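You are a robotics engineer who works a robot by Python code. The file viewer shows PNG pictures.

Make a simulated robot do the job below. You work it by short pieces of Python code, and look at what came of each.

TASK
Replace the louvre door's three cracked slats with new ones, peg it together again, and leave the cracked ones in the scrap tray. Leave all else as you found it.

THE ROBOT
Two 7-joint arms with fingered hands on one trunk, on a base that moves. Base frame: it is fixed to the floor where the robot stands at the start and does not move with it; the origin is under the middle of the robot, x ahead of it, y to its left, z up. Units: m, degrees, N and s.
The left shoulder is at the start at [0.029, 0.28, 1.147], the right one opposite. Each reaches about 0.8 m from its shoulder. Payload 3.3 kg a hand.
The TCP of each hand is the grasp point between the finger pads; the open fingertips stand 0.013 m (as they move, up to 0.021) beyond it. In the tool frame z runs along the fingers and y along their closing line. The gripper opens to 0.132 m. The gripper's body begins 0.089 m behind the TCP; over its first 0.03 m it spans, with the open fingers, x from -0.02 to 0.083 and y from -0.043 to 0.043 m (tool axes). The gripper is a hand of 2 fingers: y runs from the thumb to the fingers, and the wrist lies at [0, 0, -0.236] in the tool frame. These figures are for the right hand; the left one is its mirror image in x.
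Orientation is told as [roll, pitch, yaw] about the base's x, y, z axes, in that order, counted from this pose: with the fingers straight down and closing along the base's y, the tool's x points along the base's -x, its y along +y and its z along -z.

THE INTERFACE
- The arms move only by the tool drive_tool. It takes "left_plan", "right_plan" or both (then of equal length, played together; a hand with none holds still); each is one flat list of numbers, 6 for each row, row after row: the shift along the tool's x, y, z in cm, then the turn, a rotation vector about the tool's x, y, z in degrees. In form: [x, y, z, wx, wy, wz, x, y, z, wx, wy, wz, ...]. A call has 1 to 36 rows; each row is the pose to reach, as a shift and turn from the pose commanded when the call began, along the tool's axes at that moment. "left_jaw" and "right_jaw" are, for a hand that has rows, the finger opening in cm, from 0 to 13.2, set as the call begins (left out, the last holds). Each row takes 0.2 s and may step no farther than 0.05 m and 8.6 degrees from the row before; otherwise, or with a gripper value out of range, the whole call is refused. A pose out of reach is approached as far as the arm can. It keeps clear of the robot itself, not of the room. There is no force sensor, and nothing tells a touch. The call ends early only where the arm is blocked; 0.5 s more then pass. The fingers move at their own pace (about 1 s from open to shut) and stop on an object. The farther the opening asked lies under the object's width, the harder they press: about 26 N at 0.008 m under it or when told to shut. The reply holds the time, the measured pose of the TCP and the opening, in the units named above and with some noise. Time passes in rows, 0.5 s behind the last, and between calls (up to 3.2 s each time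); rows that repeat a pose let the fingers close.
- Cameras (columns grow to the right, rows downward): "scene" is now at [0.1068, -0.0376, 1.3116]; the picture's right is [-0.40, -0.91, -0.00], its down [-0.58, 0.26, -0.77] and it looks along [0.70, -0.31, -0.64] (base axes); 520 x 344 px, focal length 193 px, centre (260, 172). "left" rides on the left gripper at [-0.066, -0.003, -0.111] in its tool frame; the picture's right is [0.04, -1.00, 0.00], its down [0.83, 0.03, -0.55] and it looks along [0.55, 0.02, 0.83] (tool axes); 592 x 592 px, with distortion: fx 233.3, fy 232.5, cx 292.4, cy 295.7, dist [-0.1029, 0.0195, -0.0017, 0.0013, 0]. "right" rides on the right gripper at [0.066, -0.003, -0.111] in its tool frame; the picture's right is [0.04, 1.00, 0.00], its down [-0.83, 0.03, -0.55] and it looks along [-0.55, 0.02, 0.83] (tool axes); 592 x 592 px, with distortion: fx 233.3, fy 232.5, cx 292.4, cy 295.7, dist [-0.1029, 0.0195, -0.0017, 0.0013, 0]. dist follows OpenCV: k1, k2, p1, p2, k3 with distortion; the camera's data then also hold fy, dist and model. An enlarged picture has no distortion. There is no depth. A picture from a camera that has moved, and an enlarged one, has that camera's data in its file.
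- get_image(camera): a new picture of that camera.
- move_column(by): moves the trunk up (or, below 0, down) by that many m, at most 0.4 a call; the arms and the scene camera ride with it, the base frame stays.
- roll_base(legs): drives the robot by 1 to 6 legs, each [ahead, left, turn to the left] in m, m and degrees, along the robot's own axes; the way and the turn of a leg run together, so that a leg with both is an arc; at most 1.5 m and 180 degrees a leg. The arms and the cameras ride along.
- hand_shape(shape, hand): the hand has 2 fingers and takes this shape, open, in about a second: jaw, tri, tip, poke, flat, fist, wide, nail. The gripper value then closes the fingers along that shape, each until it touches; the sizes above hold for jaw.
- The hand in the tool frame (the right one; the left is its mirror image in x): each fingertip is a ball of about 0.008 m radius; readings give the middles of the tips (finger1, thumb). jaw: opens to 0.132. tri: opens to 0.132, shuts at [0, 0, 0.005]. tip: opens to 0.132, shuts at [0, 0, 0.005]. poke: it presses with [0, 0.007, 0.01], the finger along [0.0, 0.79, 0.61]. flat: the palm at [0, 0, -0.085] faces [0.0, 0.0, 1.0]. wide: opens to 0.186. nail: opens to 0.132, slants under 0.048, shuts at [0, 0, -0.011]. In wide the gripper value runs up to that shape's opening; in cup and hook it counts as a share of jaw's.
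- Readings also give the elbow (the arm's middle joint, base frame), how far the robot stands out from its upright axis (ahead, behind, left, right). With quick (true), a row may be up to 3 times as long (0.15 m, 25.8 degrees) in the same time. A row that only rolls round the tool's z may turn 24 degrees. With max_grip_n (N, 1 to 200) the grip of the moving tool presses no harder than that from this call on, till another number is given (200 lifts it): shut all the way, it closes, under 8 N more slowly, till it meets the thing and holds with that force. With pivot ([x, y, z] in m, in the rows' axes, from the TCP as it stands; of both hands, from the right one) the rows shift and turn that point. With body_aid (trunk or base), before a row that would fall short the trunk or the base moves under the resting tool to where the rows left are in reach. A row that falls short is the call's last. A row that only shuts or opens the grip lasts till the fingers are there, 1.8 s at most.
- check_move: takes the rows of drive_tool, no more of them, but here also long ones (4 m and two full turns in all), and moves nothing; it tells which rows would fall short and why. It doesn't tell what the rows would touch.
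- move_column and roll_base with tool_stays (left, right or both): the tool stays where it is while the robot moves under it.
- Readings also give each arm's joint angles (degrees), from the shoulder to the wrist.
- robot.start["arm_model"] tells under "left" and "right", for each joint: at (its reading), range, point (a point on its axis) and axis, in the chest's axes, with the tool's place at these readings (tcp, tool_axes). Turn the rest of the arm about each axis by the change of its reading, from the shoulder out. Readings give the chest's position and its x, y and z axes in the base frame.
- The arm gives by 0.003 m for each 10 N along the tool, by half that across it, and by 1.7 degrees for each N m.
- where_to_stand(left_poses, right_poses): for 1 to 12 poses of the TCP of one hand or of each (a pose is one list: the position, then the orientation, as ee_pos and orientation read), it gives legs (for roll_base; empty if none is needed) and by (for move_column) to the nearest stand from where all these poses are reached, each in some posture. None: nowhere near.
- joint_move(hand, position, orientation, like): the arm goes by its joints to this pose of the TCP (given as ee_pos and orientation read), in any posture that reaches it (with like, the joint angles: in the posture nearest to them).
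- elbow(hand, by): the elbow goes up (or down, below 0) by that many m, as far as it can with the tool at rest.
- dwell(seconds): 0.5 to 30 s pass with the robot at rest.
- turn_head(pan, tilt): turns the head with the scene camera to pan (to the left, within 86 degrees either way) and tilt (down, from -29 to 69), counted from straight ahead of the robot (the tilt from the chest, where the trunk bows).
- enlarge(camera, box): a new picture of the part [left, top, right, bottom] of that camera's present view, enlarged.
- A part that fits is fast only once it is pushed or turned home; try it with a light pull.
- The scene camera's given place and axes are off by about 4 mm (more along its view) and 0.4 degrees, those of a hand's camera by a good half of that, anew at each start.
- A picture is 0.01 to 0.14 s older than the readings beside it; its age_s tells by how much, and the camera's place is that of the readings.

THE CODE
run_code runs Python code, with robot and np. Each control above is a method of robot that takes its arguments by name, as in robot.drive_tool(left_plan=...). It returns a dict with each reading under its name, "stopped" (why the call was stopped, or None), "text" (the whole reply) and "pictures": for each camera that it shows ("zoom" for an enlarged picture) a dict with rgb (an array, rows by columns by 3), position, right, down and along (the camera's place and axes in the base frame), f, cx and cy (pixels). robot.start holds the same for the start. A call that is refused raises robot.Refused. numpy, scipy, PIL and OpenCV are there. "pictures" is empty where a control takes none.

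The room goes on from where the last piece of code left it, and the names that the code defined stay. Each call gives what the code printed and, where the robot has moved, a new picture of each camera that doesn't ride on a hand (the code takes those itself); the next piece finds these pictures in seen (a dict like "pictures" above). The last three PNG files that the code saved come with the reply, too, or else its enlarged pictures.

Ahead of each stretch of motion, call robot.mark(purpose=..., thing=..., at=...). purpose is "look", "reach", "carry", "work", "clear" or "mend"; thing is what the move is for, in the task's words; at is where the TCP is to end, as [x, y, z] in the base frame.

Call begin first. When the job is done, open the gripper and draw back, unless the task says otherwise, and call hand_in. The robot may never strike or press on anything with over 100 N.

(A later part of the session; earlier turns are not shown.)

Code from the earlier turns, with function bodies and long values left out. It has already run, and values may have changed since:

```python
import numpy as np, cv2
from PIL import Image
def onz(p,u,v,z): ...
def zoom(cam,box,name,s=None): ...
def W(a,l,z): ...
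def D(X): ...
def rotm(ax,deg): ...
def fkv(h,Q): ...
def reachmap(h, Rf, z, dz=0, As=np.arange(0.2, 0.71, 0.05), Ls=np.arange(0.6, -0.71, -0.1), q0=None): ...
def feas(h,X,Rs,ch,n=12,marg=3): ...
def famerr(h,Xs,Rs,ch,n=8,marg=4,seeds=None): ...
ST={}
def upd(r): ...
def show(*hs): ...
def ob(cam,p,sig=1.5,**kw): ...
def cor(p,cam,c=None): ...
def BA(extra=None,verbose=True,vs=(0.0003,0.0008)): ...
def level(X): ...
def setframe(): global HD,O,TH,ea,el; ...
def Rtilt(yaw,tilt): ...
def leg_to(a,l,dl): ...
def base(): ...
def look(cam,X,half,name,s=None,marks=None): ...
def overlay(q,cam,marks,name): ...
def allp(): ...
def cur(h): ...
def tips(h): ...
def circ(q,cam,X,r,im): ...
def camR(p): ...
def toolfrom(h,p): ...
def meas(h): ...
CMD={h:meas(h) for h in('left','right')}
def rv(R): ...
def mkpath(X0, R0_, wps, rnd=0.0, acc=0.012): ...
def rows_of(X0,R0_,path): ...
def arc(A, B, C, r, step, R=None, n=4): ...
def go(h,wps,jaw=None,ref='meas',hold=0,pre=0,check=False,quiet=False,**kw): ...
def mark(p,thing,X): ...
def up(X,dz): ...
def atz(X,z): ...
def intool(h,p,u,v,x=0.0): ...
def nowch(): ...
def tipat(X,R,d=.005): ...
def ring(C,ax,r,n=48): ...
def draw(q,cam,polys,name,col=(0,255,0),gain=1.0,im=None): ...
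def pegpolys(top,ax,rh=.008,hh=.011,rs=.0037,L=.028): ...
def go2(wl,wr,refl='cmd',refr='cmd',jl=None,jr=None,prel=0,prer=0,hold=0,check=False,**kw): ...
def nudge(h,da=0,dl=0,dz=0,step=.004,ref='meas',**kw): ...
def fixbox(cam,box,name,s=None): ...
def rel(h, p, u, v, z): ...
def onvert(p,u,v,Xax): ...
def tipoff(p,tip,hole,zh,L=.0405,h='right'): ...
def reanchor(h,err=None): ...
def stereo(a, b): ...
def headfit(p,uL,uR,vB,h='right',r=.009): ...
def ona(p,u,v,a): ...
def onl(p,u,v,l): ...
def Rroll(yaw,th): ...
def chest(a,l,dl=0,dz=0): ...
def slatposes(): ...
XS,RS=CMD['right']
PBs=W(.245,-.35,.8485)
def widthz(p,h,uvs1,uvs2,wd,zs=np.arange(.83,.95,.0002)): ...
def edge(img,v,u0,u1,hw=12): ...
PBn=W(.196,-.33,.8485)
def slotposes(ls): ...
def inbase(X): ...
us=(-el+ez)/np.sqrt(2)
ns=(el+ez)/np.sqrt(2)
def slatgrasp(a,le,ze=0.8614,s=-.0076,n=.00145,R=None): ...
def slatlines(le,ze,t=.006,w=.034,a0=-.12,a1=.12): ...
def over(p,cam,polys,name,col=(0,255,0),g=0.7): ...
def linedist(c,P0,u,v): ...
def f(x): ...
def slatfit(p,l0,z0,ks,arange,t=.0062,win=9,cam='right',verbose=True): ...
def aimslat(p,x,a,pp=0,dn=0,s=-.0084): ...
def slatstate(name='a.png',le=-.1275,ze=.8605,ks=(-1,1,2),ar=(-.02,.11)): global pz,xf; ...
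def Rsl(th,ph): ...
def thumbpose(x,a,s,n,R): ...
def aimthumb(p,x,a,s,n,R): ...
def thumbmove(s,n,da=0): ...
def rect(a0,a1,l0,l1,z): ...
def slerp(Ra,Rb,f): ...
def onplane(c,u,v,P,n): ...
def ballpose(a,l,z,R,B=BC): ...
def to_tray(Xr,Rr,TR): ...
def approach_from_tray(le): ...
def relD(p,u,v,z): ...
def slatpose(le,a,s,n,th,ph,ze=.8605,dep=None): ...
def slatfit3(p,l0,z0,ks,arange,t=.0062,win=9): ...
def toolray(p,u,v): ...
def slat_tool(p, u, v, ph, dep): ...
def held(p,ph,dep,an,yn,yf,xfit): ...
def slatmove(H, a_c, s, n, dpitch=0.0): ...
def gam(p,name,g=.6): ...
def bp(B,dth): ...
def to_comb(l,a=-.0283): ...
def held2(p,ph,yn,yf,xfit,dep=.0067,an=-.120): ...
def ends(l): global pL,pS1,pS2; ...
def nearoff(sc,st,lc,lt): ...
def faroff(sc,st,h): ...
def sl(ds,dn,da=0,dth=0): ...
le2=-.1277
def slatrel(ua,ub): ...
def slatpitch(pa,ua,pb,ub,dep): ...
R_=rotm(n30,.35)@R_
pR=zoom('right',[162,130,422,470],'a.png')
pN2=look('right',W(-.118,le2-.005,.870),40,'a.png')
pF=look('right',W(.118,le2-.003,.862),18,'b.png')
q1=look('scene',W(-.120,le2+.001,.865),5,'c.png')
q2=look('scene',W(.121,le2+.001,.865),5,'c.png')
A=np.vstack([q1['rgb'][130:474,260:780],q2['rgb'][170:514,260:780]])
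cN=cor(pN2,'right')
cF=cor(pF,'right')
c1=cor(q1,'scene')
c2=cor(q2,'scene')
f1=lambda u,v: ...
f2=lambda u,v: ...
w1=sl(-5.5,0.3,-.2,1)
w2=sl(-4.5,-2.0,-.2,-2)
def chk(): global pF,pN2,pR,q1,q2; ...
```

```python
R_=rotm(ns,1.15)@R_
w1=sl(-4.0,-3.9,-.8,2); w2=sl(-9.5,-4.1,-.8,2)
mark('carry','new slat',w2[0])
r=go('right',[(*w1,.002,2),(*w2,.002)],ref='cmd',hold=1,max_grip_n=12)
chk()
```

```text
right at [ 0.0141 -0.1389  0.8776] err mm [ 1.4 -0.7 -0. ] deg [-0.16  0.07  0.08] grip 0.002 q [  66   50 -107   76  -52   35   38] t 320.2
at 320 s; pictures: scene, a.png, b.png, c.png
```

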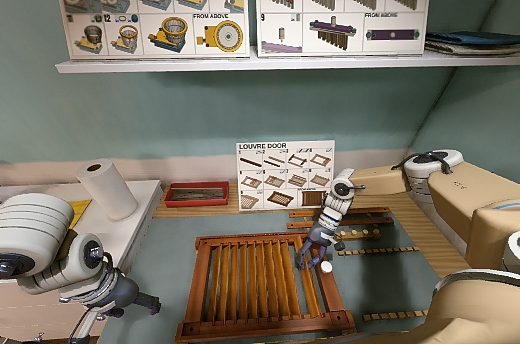

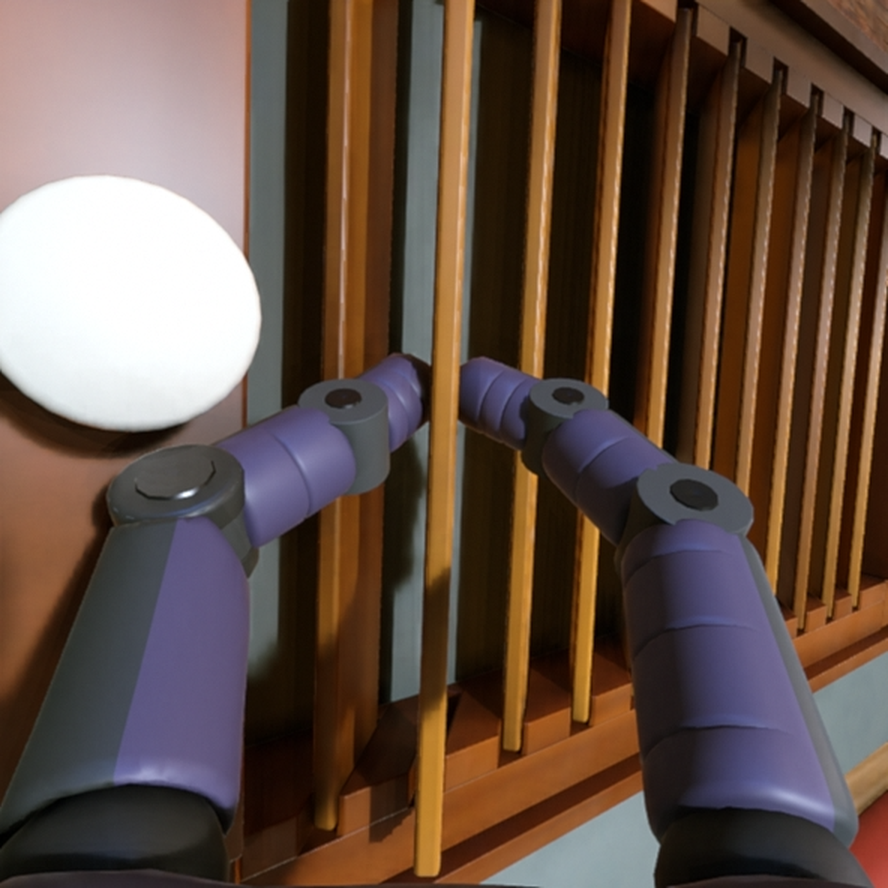

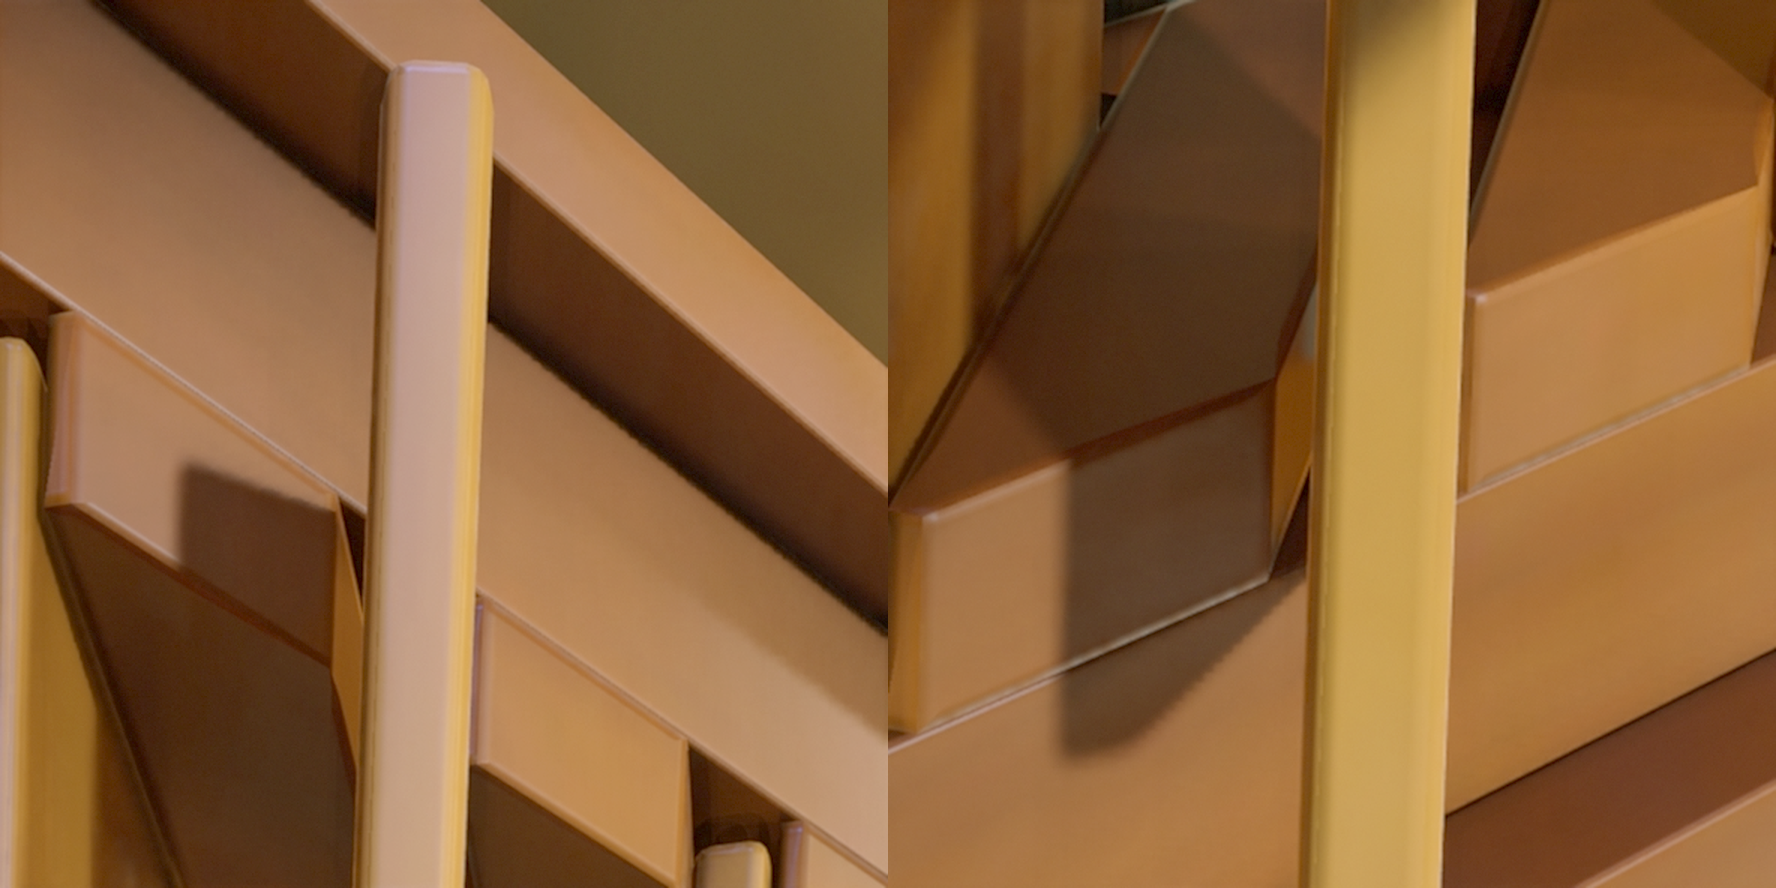

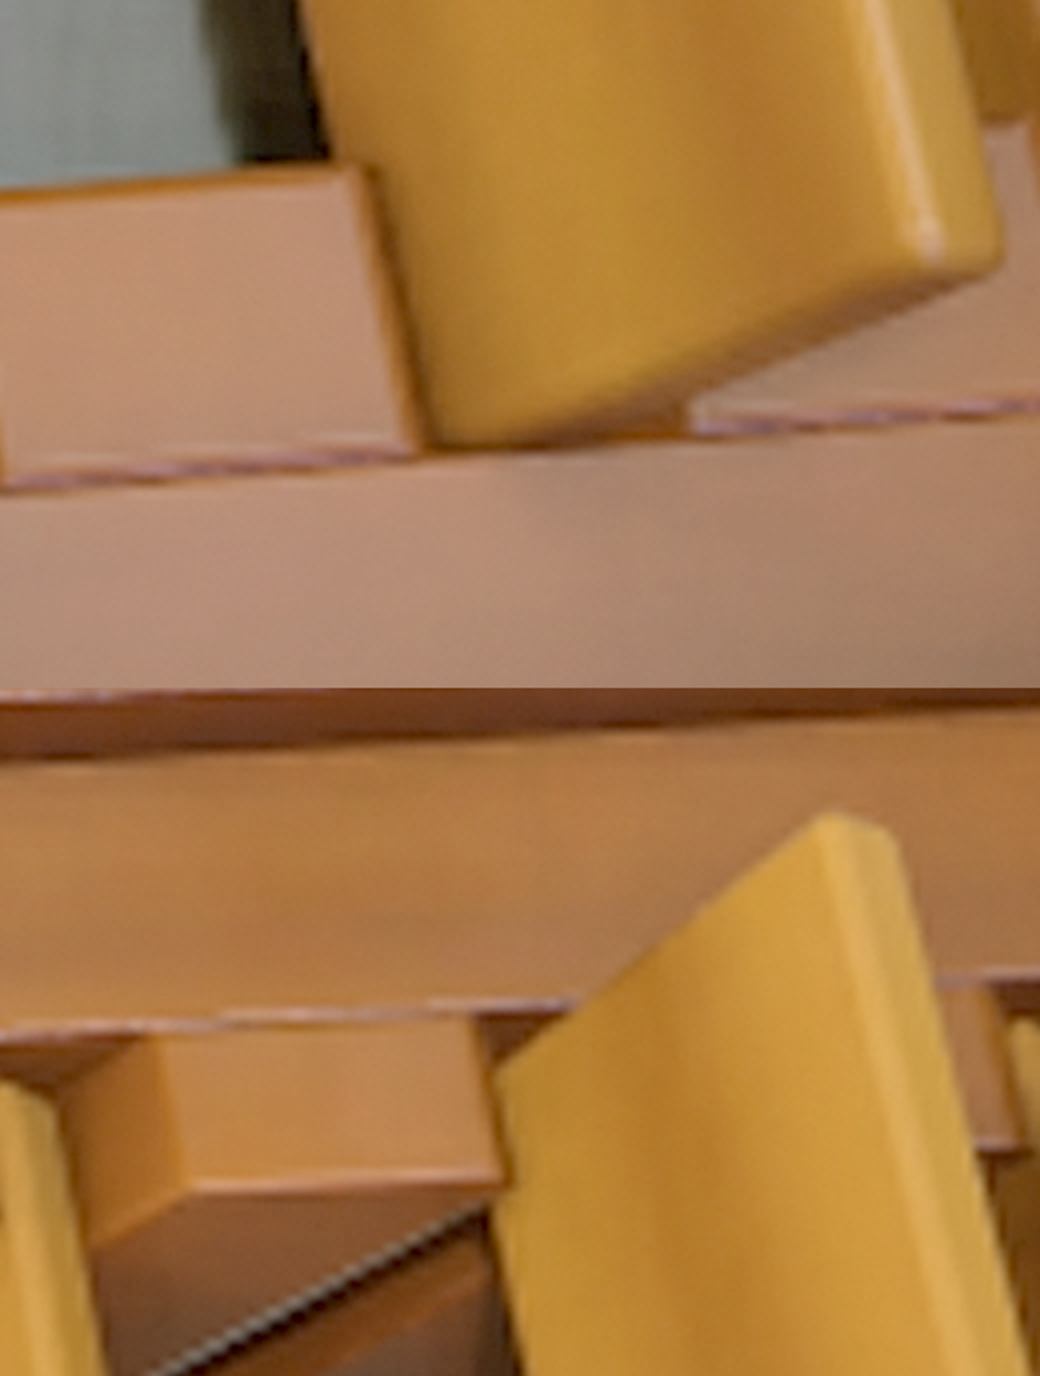

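```python
w1=sl(-11,-5.0,-.5,3); w2=sl(-14.5,-5.2,-.5,3)
mark('carry','new slat',w2[0])
r=go('right',[(*w1,.002,2),(*w2,.002)],ref='cmd',hold=1,max_grip_n=12)
chk()
```

```text
right at [ 0.0139 -0.1379  0.8762] err mm [ 0.9 -2.4  2.8] deg [-0.57 -0.01  0.05] grip 0.0026 q [  65   49 -107   74  -51   36   37] t 321.4
at 321 s; pictures: scene, a.png, b.png, c.png
```

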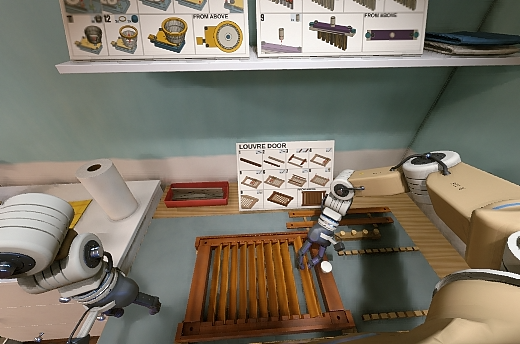

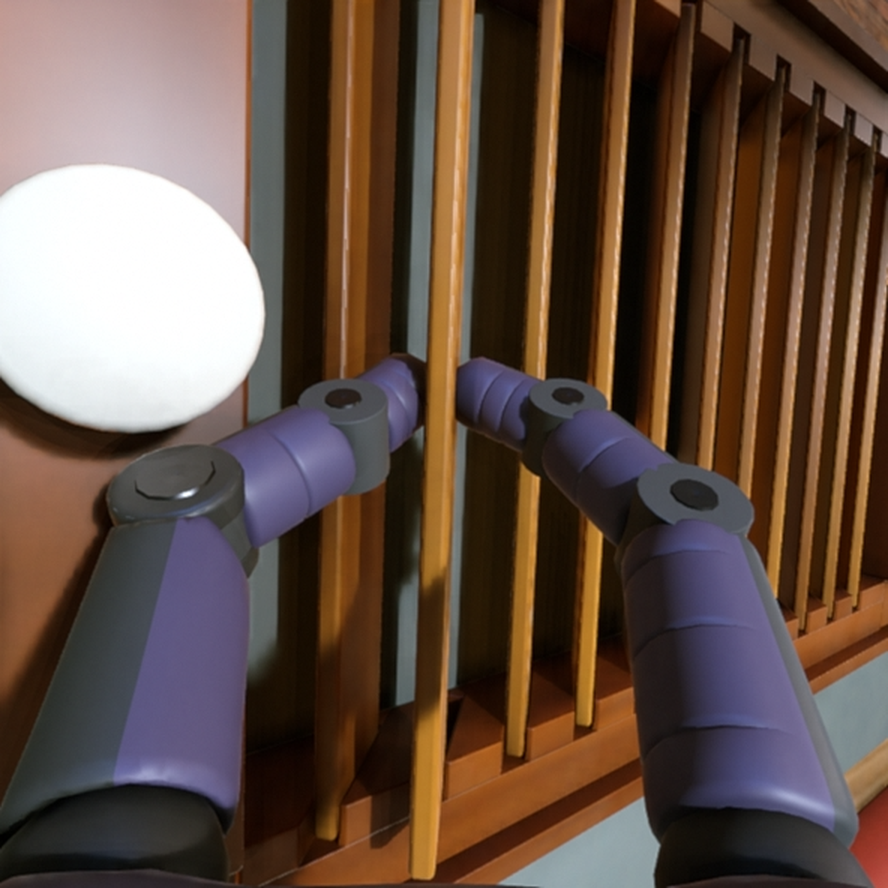

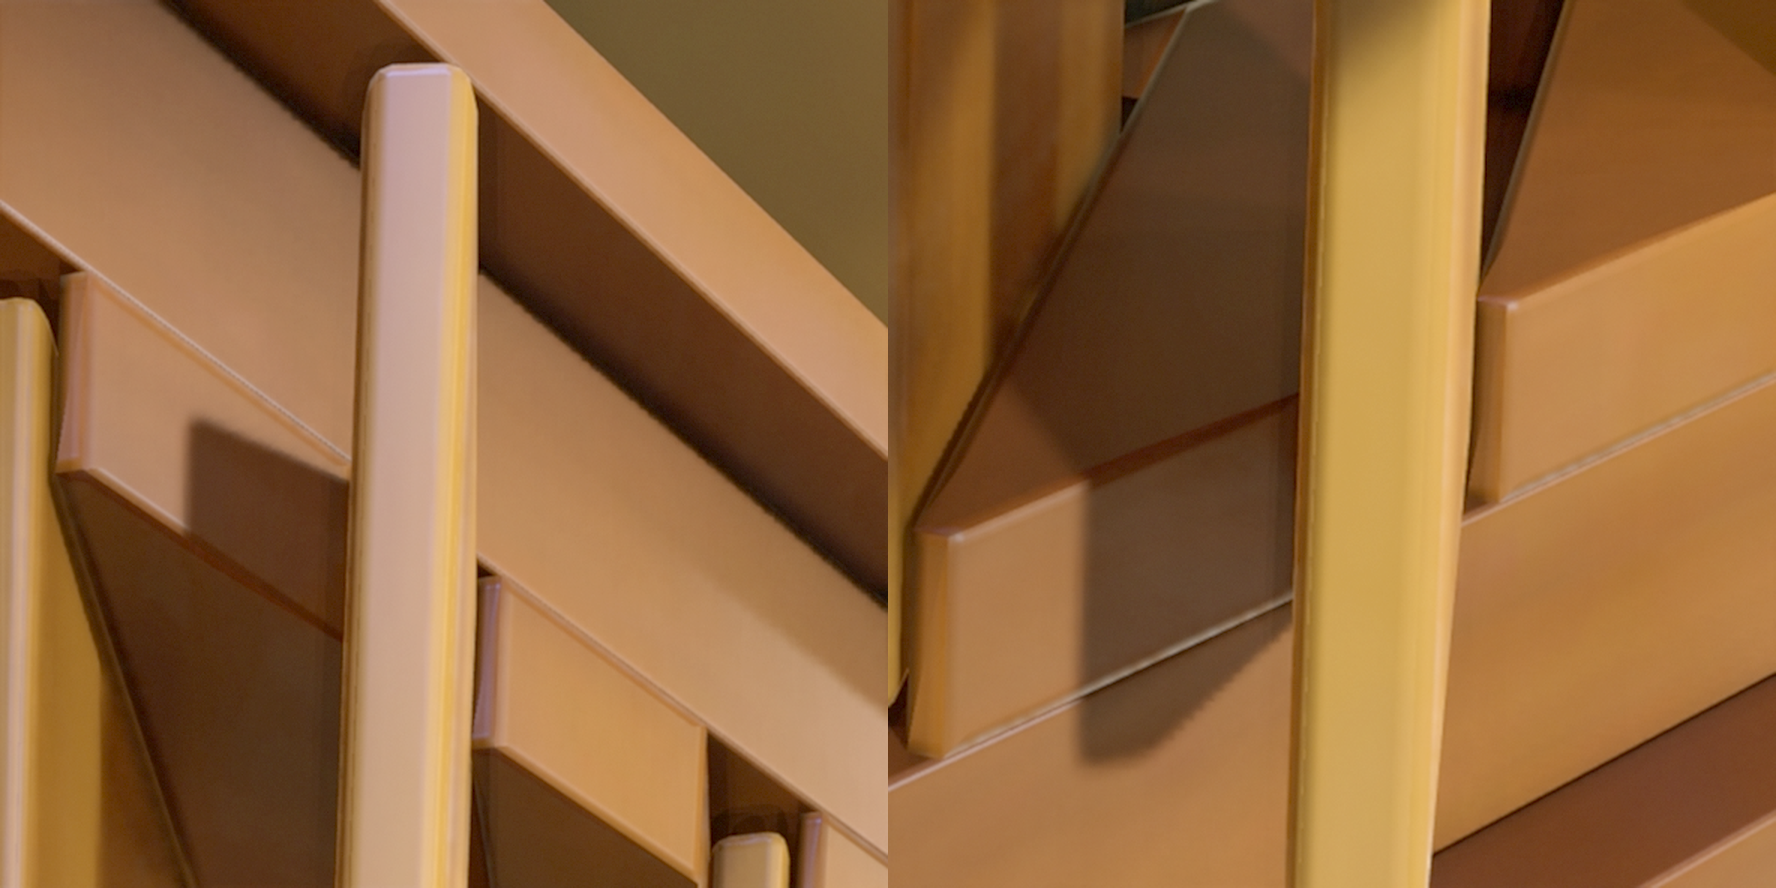

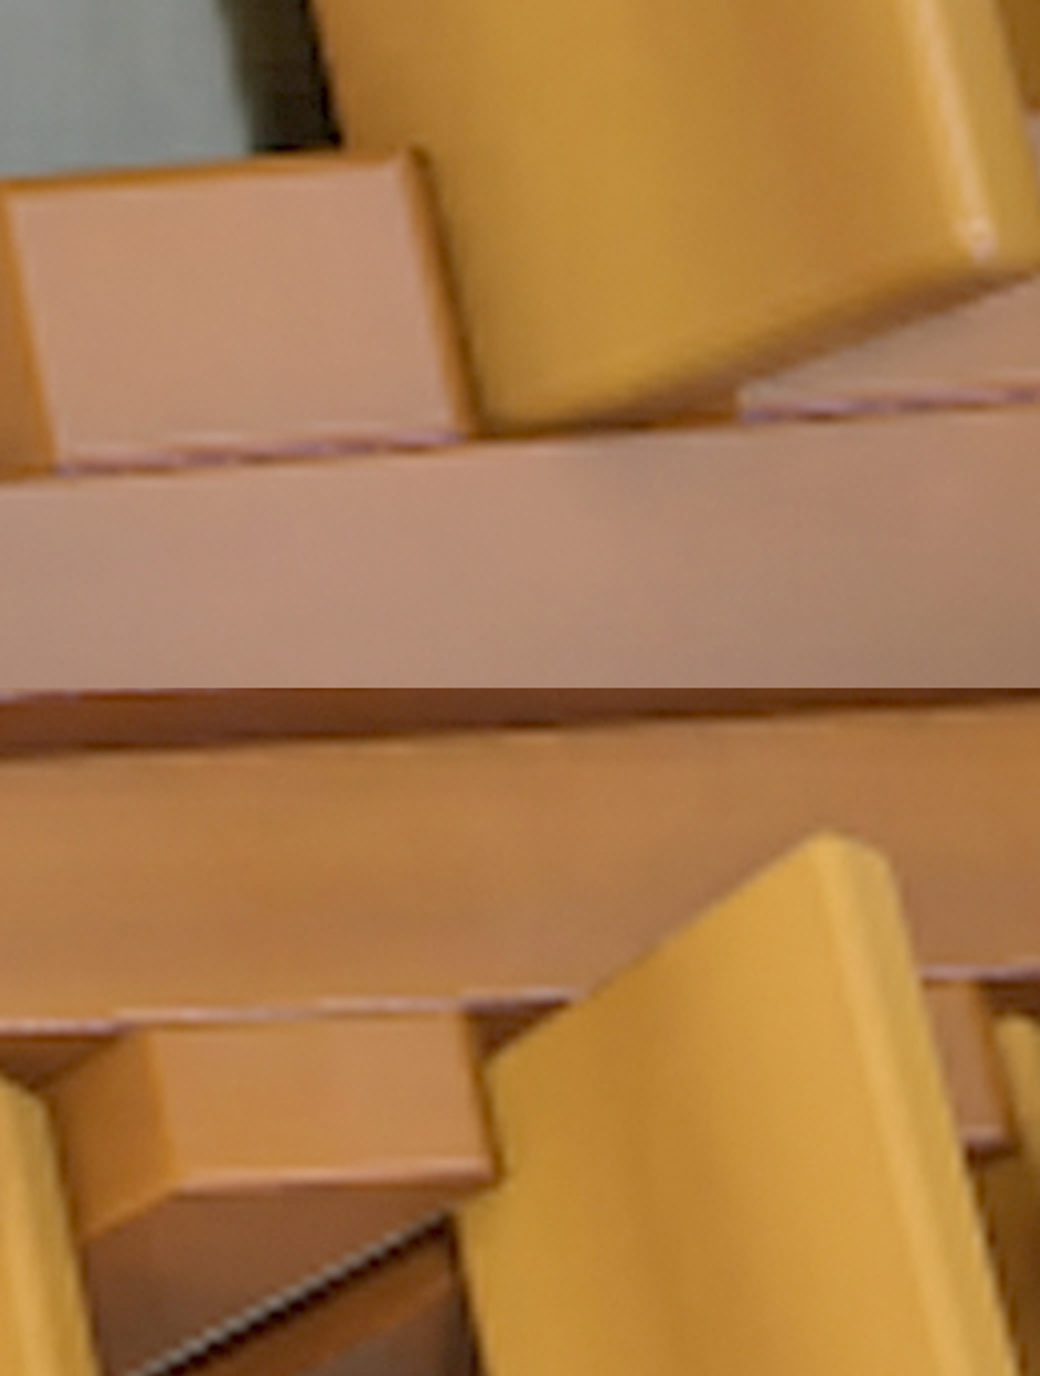

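```python
w2=sl(-14.0,-6.5,-.5,1)
mark('carry','new slat',w2[0])
r=go('right',[(*w2,.002,1.5)],ref='cmd',hold=1,max_grip_n=8)
chk()
```

```text
right at [ 0.0136 -0.1372  0.8744] err mm [ 0.6 -0.6  1.6] deg [-0.22  0.13  0.02] grip 0.0035 q [  66   48 -107   74  -52   35   38] t 322.4
at 322 s; pictures: scene, a.png, b.png, c.png
```

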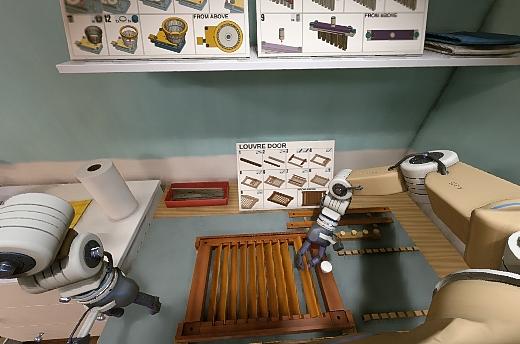

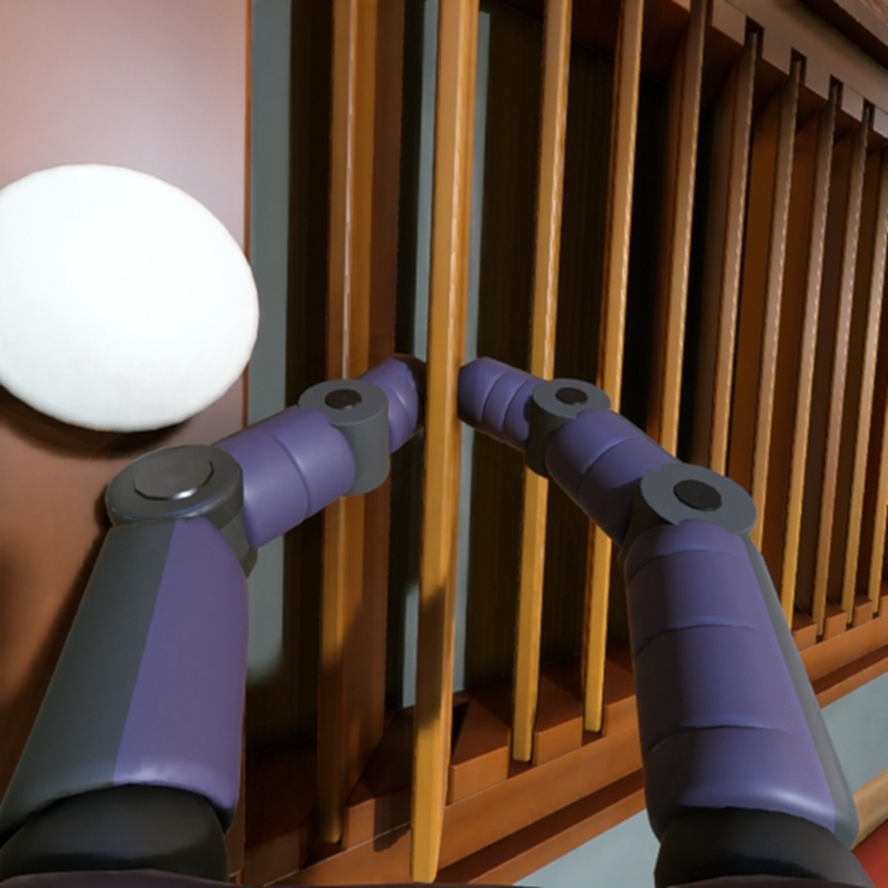

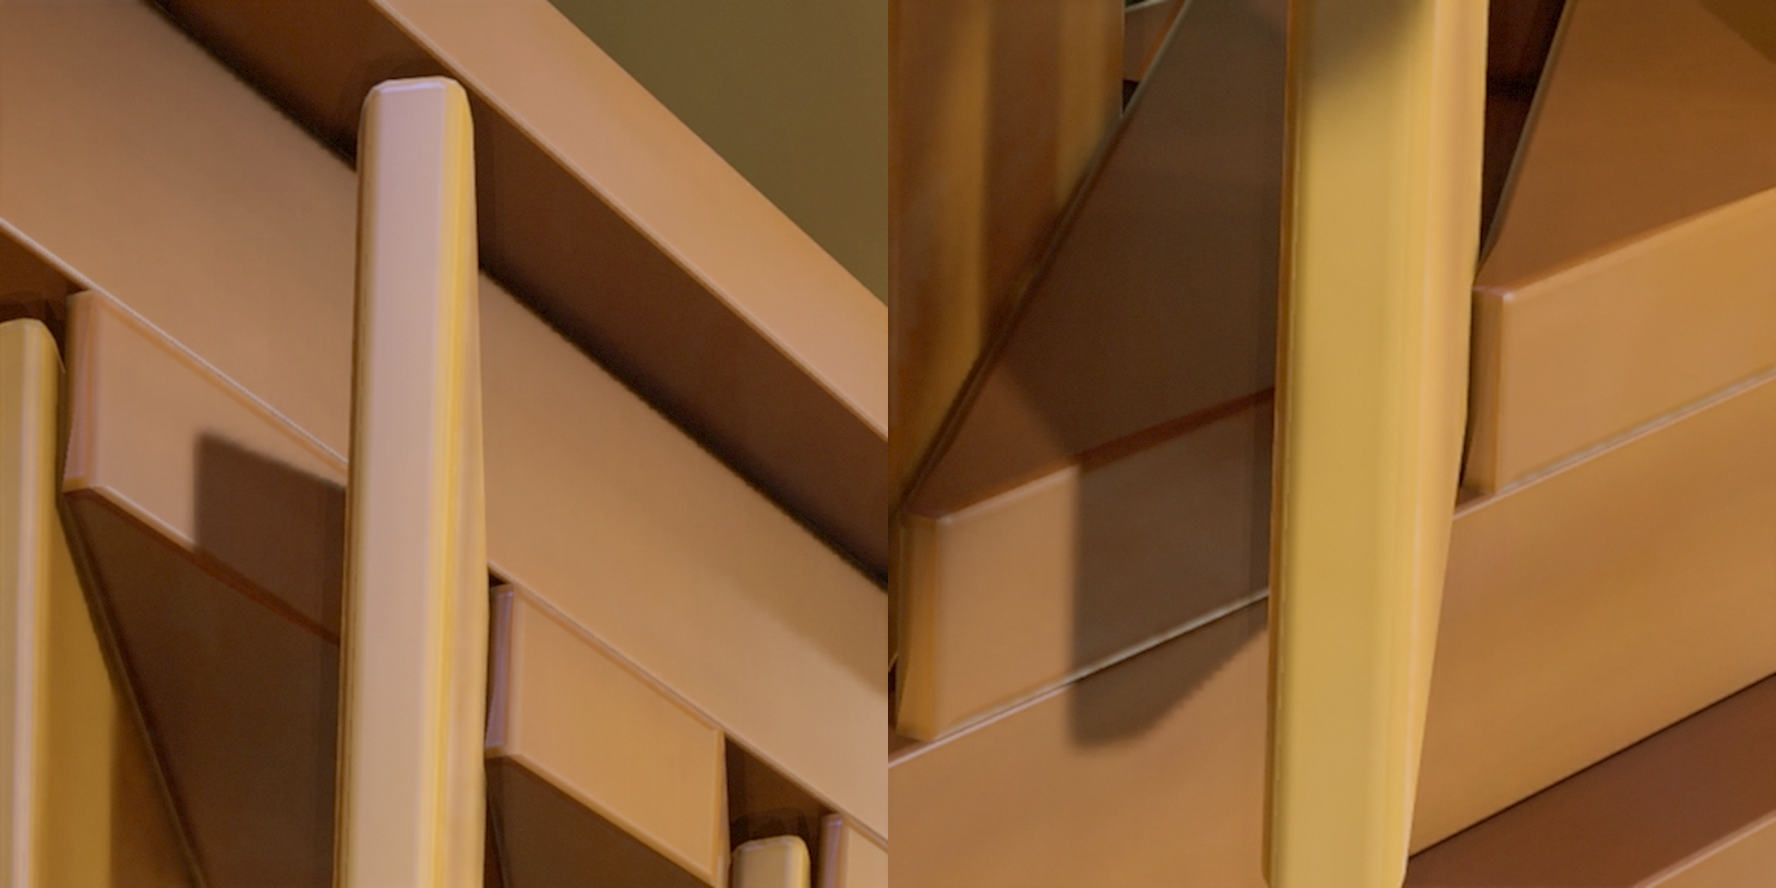

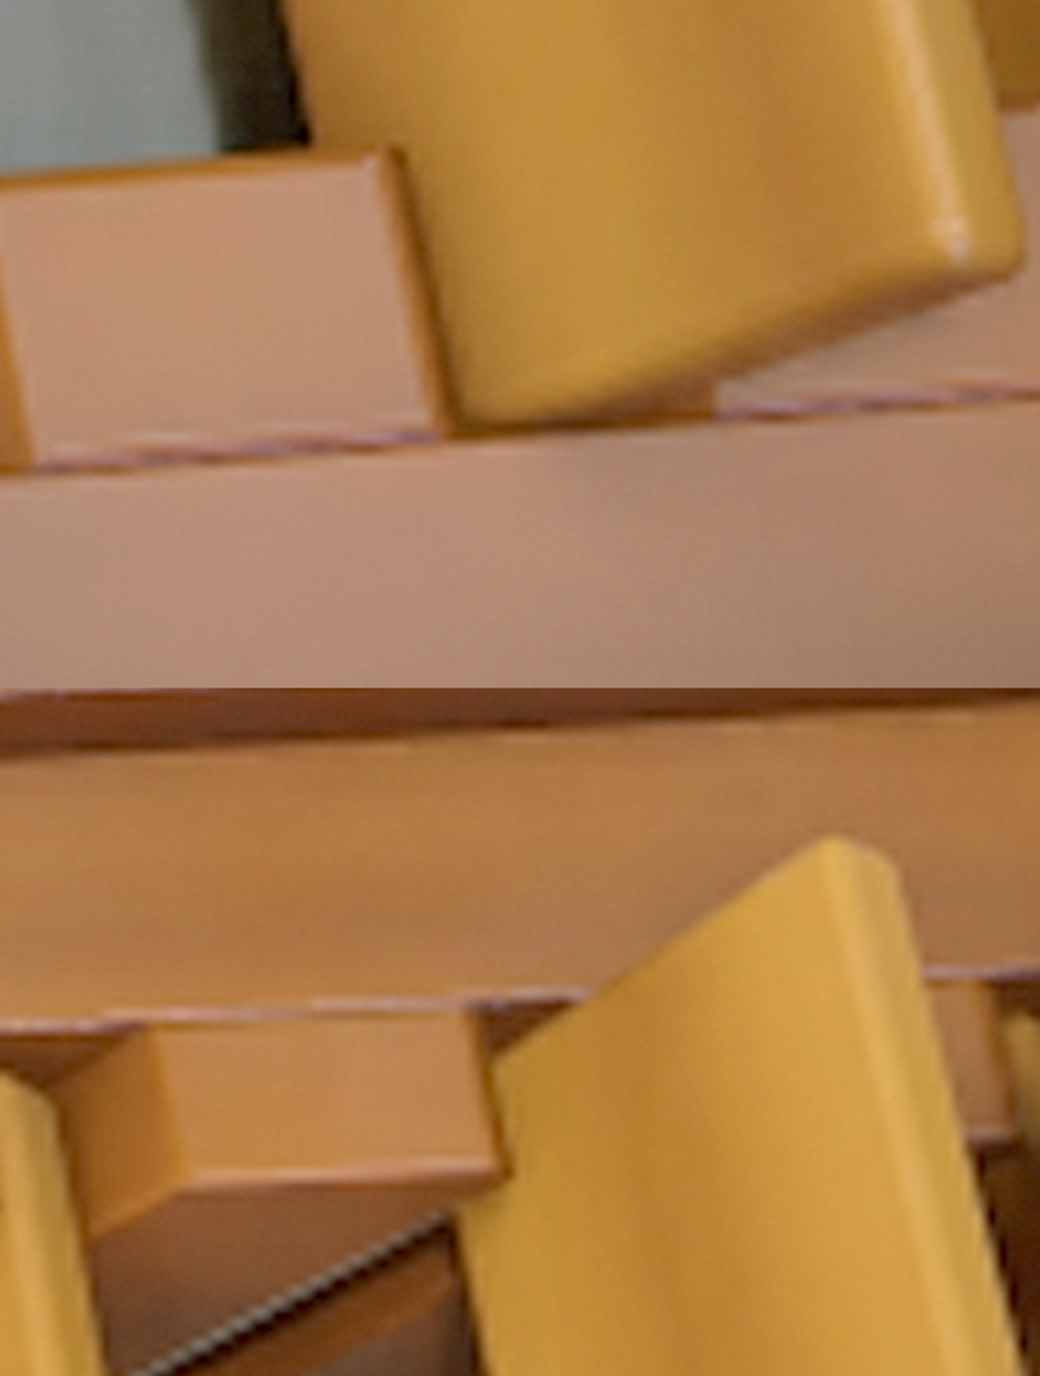

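```python
X0,R0=CMD['right']
mark('clear','new slat',X0+.012*us+.002*ns)
r=go('right',[(X0+.001*us+.0003*ns,R0,.002),(X0+.010*us+.002*ns,R0,.005)],ref='cmd',jaw=0.95,pre=3,hold=1,max_grip_n=200)
chk()
```

```text
right at [ 0.013  -0.1419  0.8791] err mm [ 0.1  0.4 -2.3] deg [-0.04  0.03 -0.04] grip 0.0096 q [  66   50 -107   76  -53   34   38] t 324.6
at 325 s; pictures: scene, a.png, b.png, c.png
```

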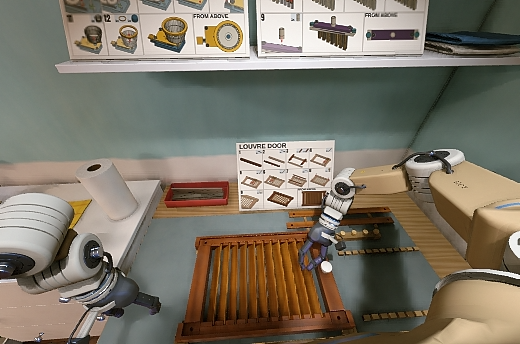

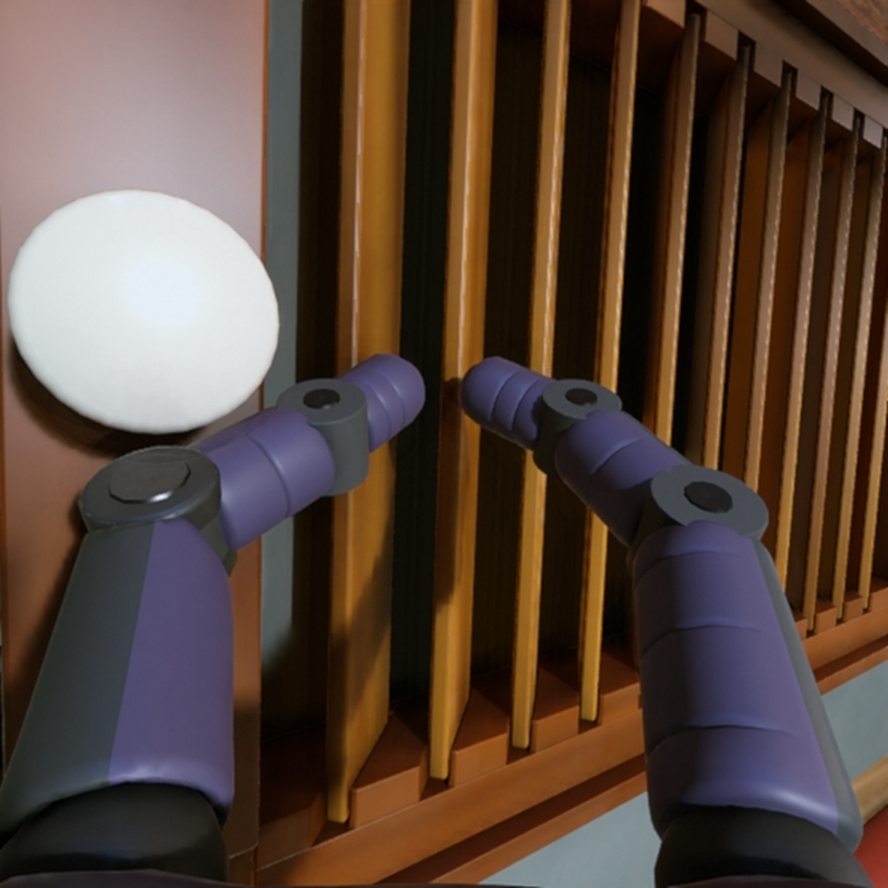

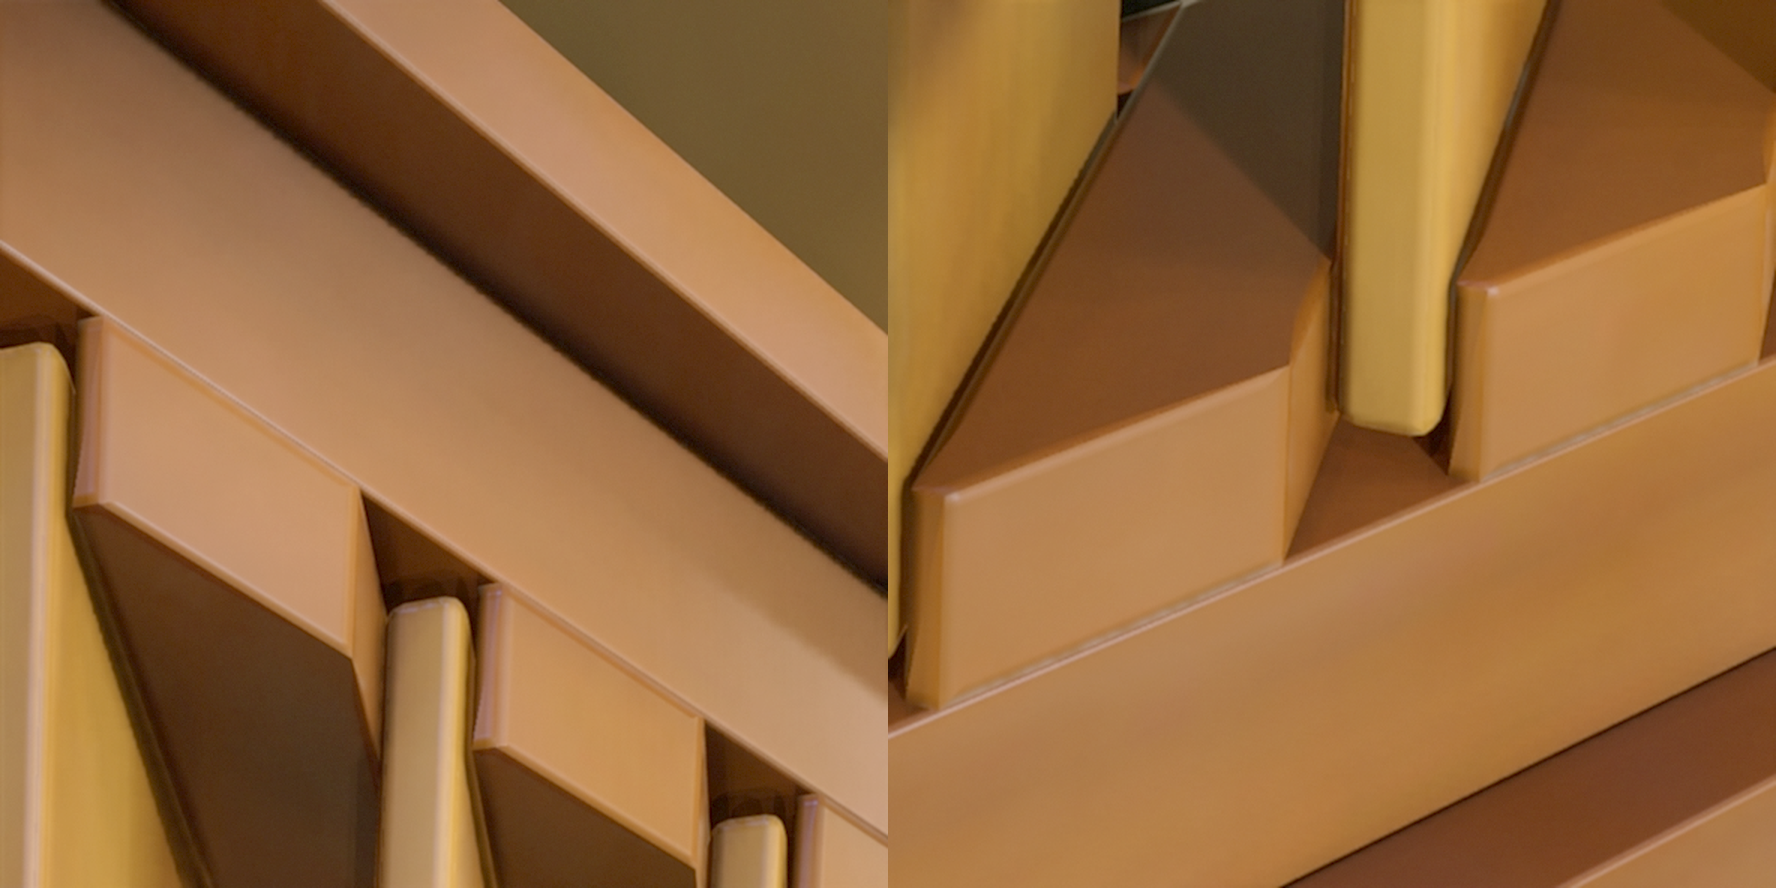

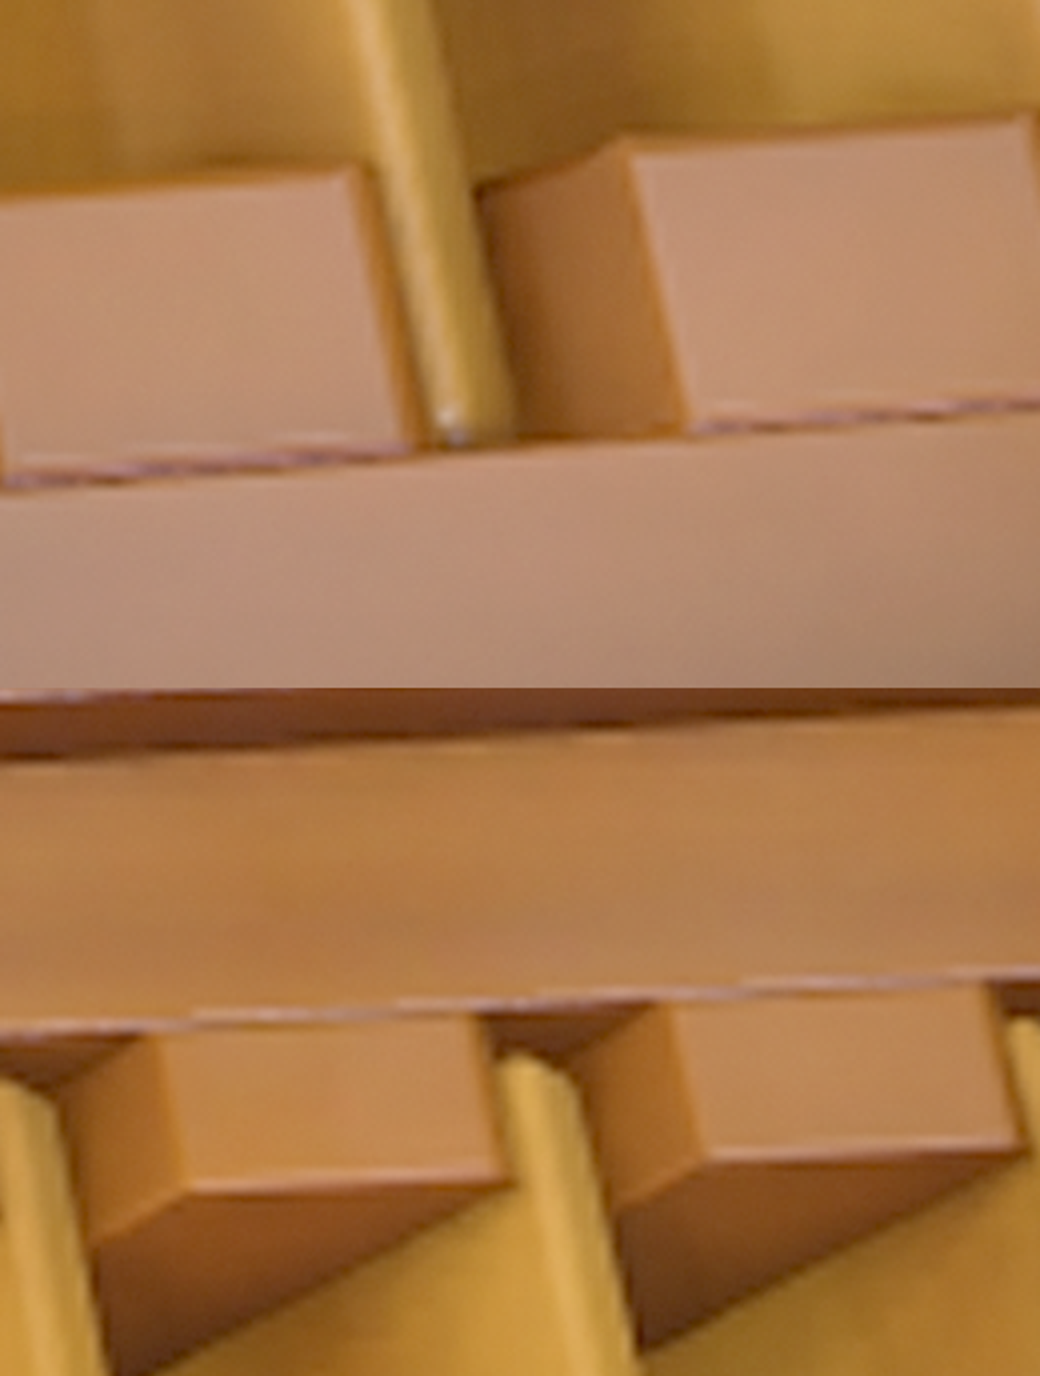

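```python
qa=look('scene',W(.22,-.13,.847),14,'a.png'); gam(qa,'a.png')
qb=look('scene',W(.22,-.55,.847),14,'b.png'); gam(qb,'b.png')
qc=look('scene',W(0,0,.86),56,'c.png'); gam(qc,'c.png')
print(D(PBs),D(PBn),RS.round(3))
```

```text
[ 0.245  -0.35    0.8485] [ 0.196  -0.33    0.8485] [[ 0.137 -0.991 -0.   ]
 [-0.991 -0.137 -0.   ]
 [-0.    -0.    -1.   ]]
at 325 s; pictures: a.png, b.png, c.png
```

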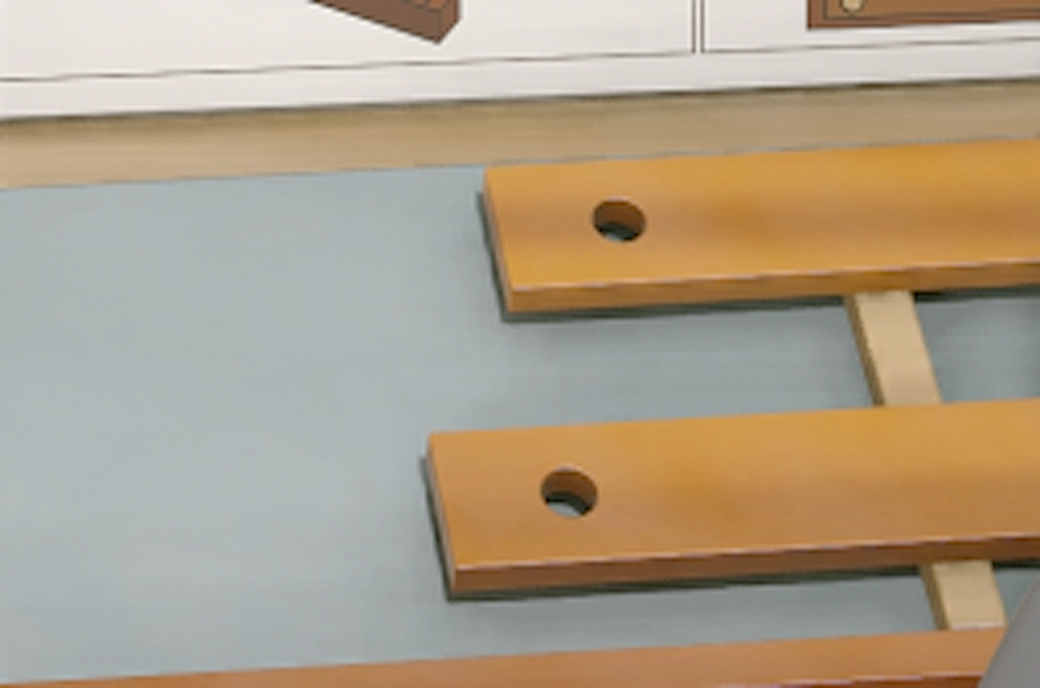

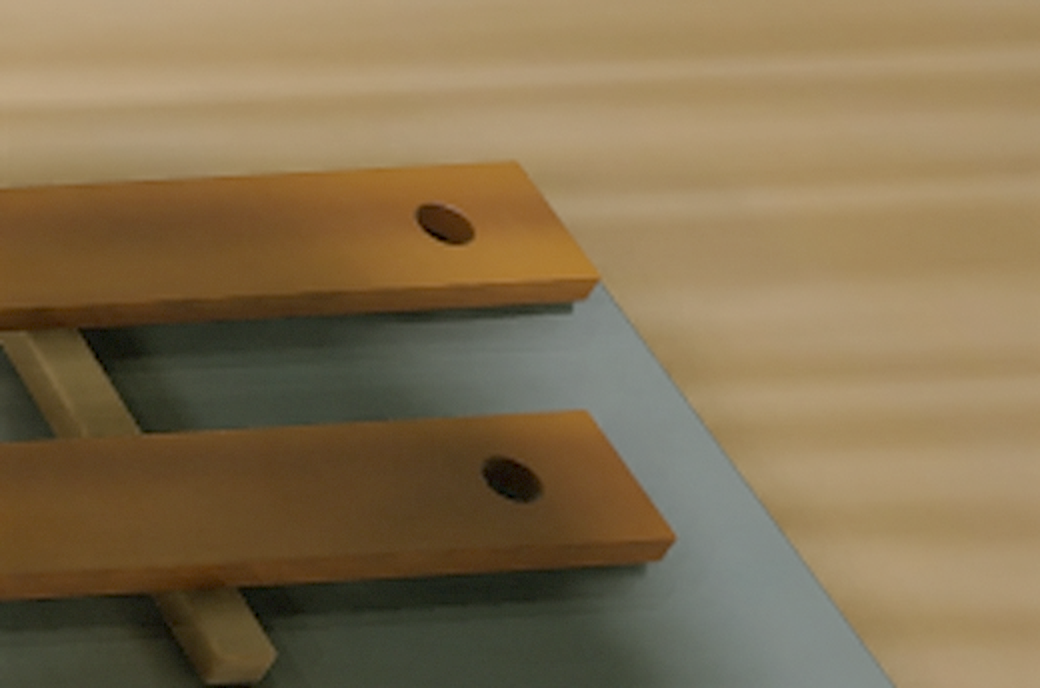

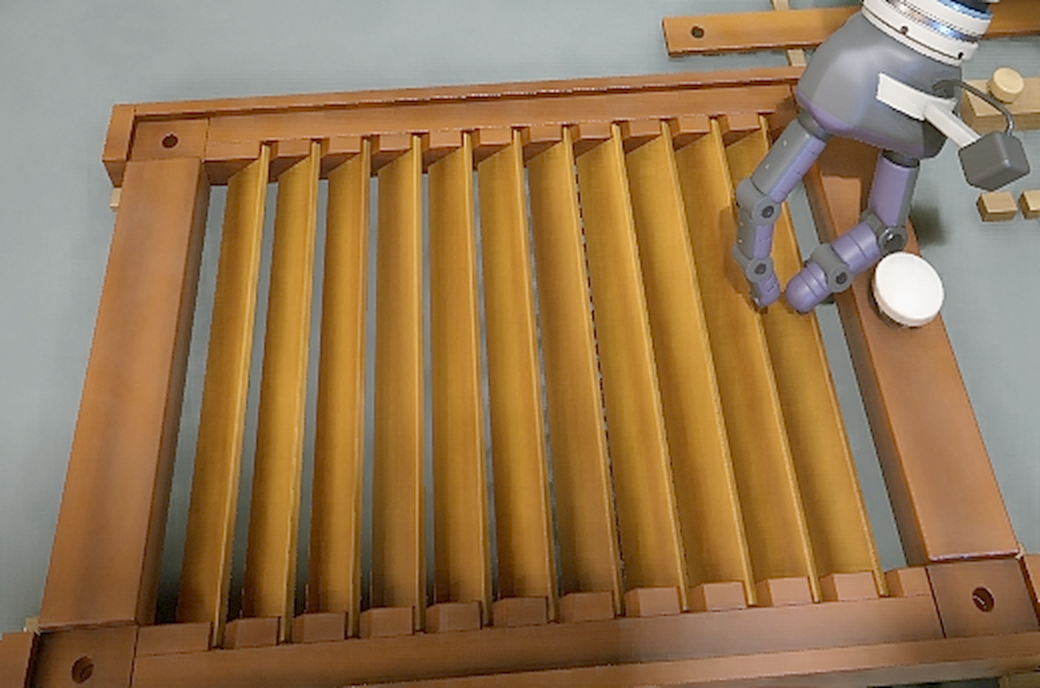

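```python
Q={}
for k,(a,l) in dict(FL=(.125,.2),FR=(.125,-.2),NL=(-.125,.2),NR=(-.125,-.2)).items():
    Q[k]=look('scene',W(a,l,.866),12,'a.png')
g=lambda A:(np.clip((A/255.)**.6,0,1)*255).astype(np.uint8)
Image.fromarray(g(np.vstack([Q['FL']['rgb'],Q['NL']['rgb']]))).save('a.png')
Image.fromarray(g(np.vstack([Q['FR']['rgb'],Q['NR']['rgb']]))).save('b.png')
ca,cb=cor(qa,'scene'),cor(qb,'scene')
for nm,c,pts in (('far L',ca,[(487,168),(512,289),(619,220)]),('far R',cb,[(517,161),(599,278),(445,223)]),('near L',ca,[(431,433),(456,569),(569,492)]),('near R',cb,[(587,410),(676,538),(513,478)])):
    print(nm,[D(onz(c,u,v,.847)).round(4) for u,v in pts])
```

```text
far L [array([ 0.2595, -0.1302,  0.847 ]), array([ 0.2335, -0.13  ,  0.847 ]), array([ 0.2469, -0.1511,  0.847 ])]
far R [array([ 0.2611, -0.5735,  0.847 ]), array([ 0.2347, -0.5729,  0.847 ]), array([ 0.2482, -0.5527,  0.847 ])]
near L [array([ 0.2054, -0.1113,  0.847 ]), array([ 0.1792, -0.111 ,  0.847 ]), array([ 0.1926, -0.1321,  0.847 ])]
near R [array([ 0.2075, -0.5544,  0.847 ]), array([ 0.1814, -0.5541,  0.847 ]), array([ 0.1947, -0.5338,  0.847 ])]
at 325 s; pictures: a.png, b.png
```

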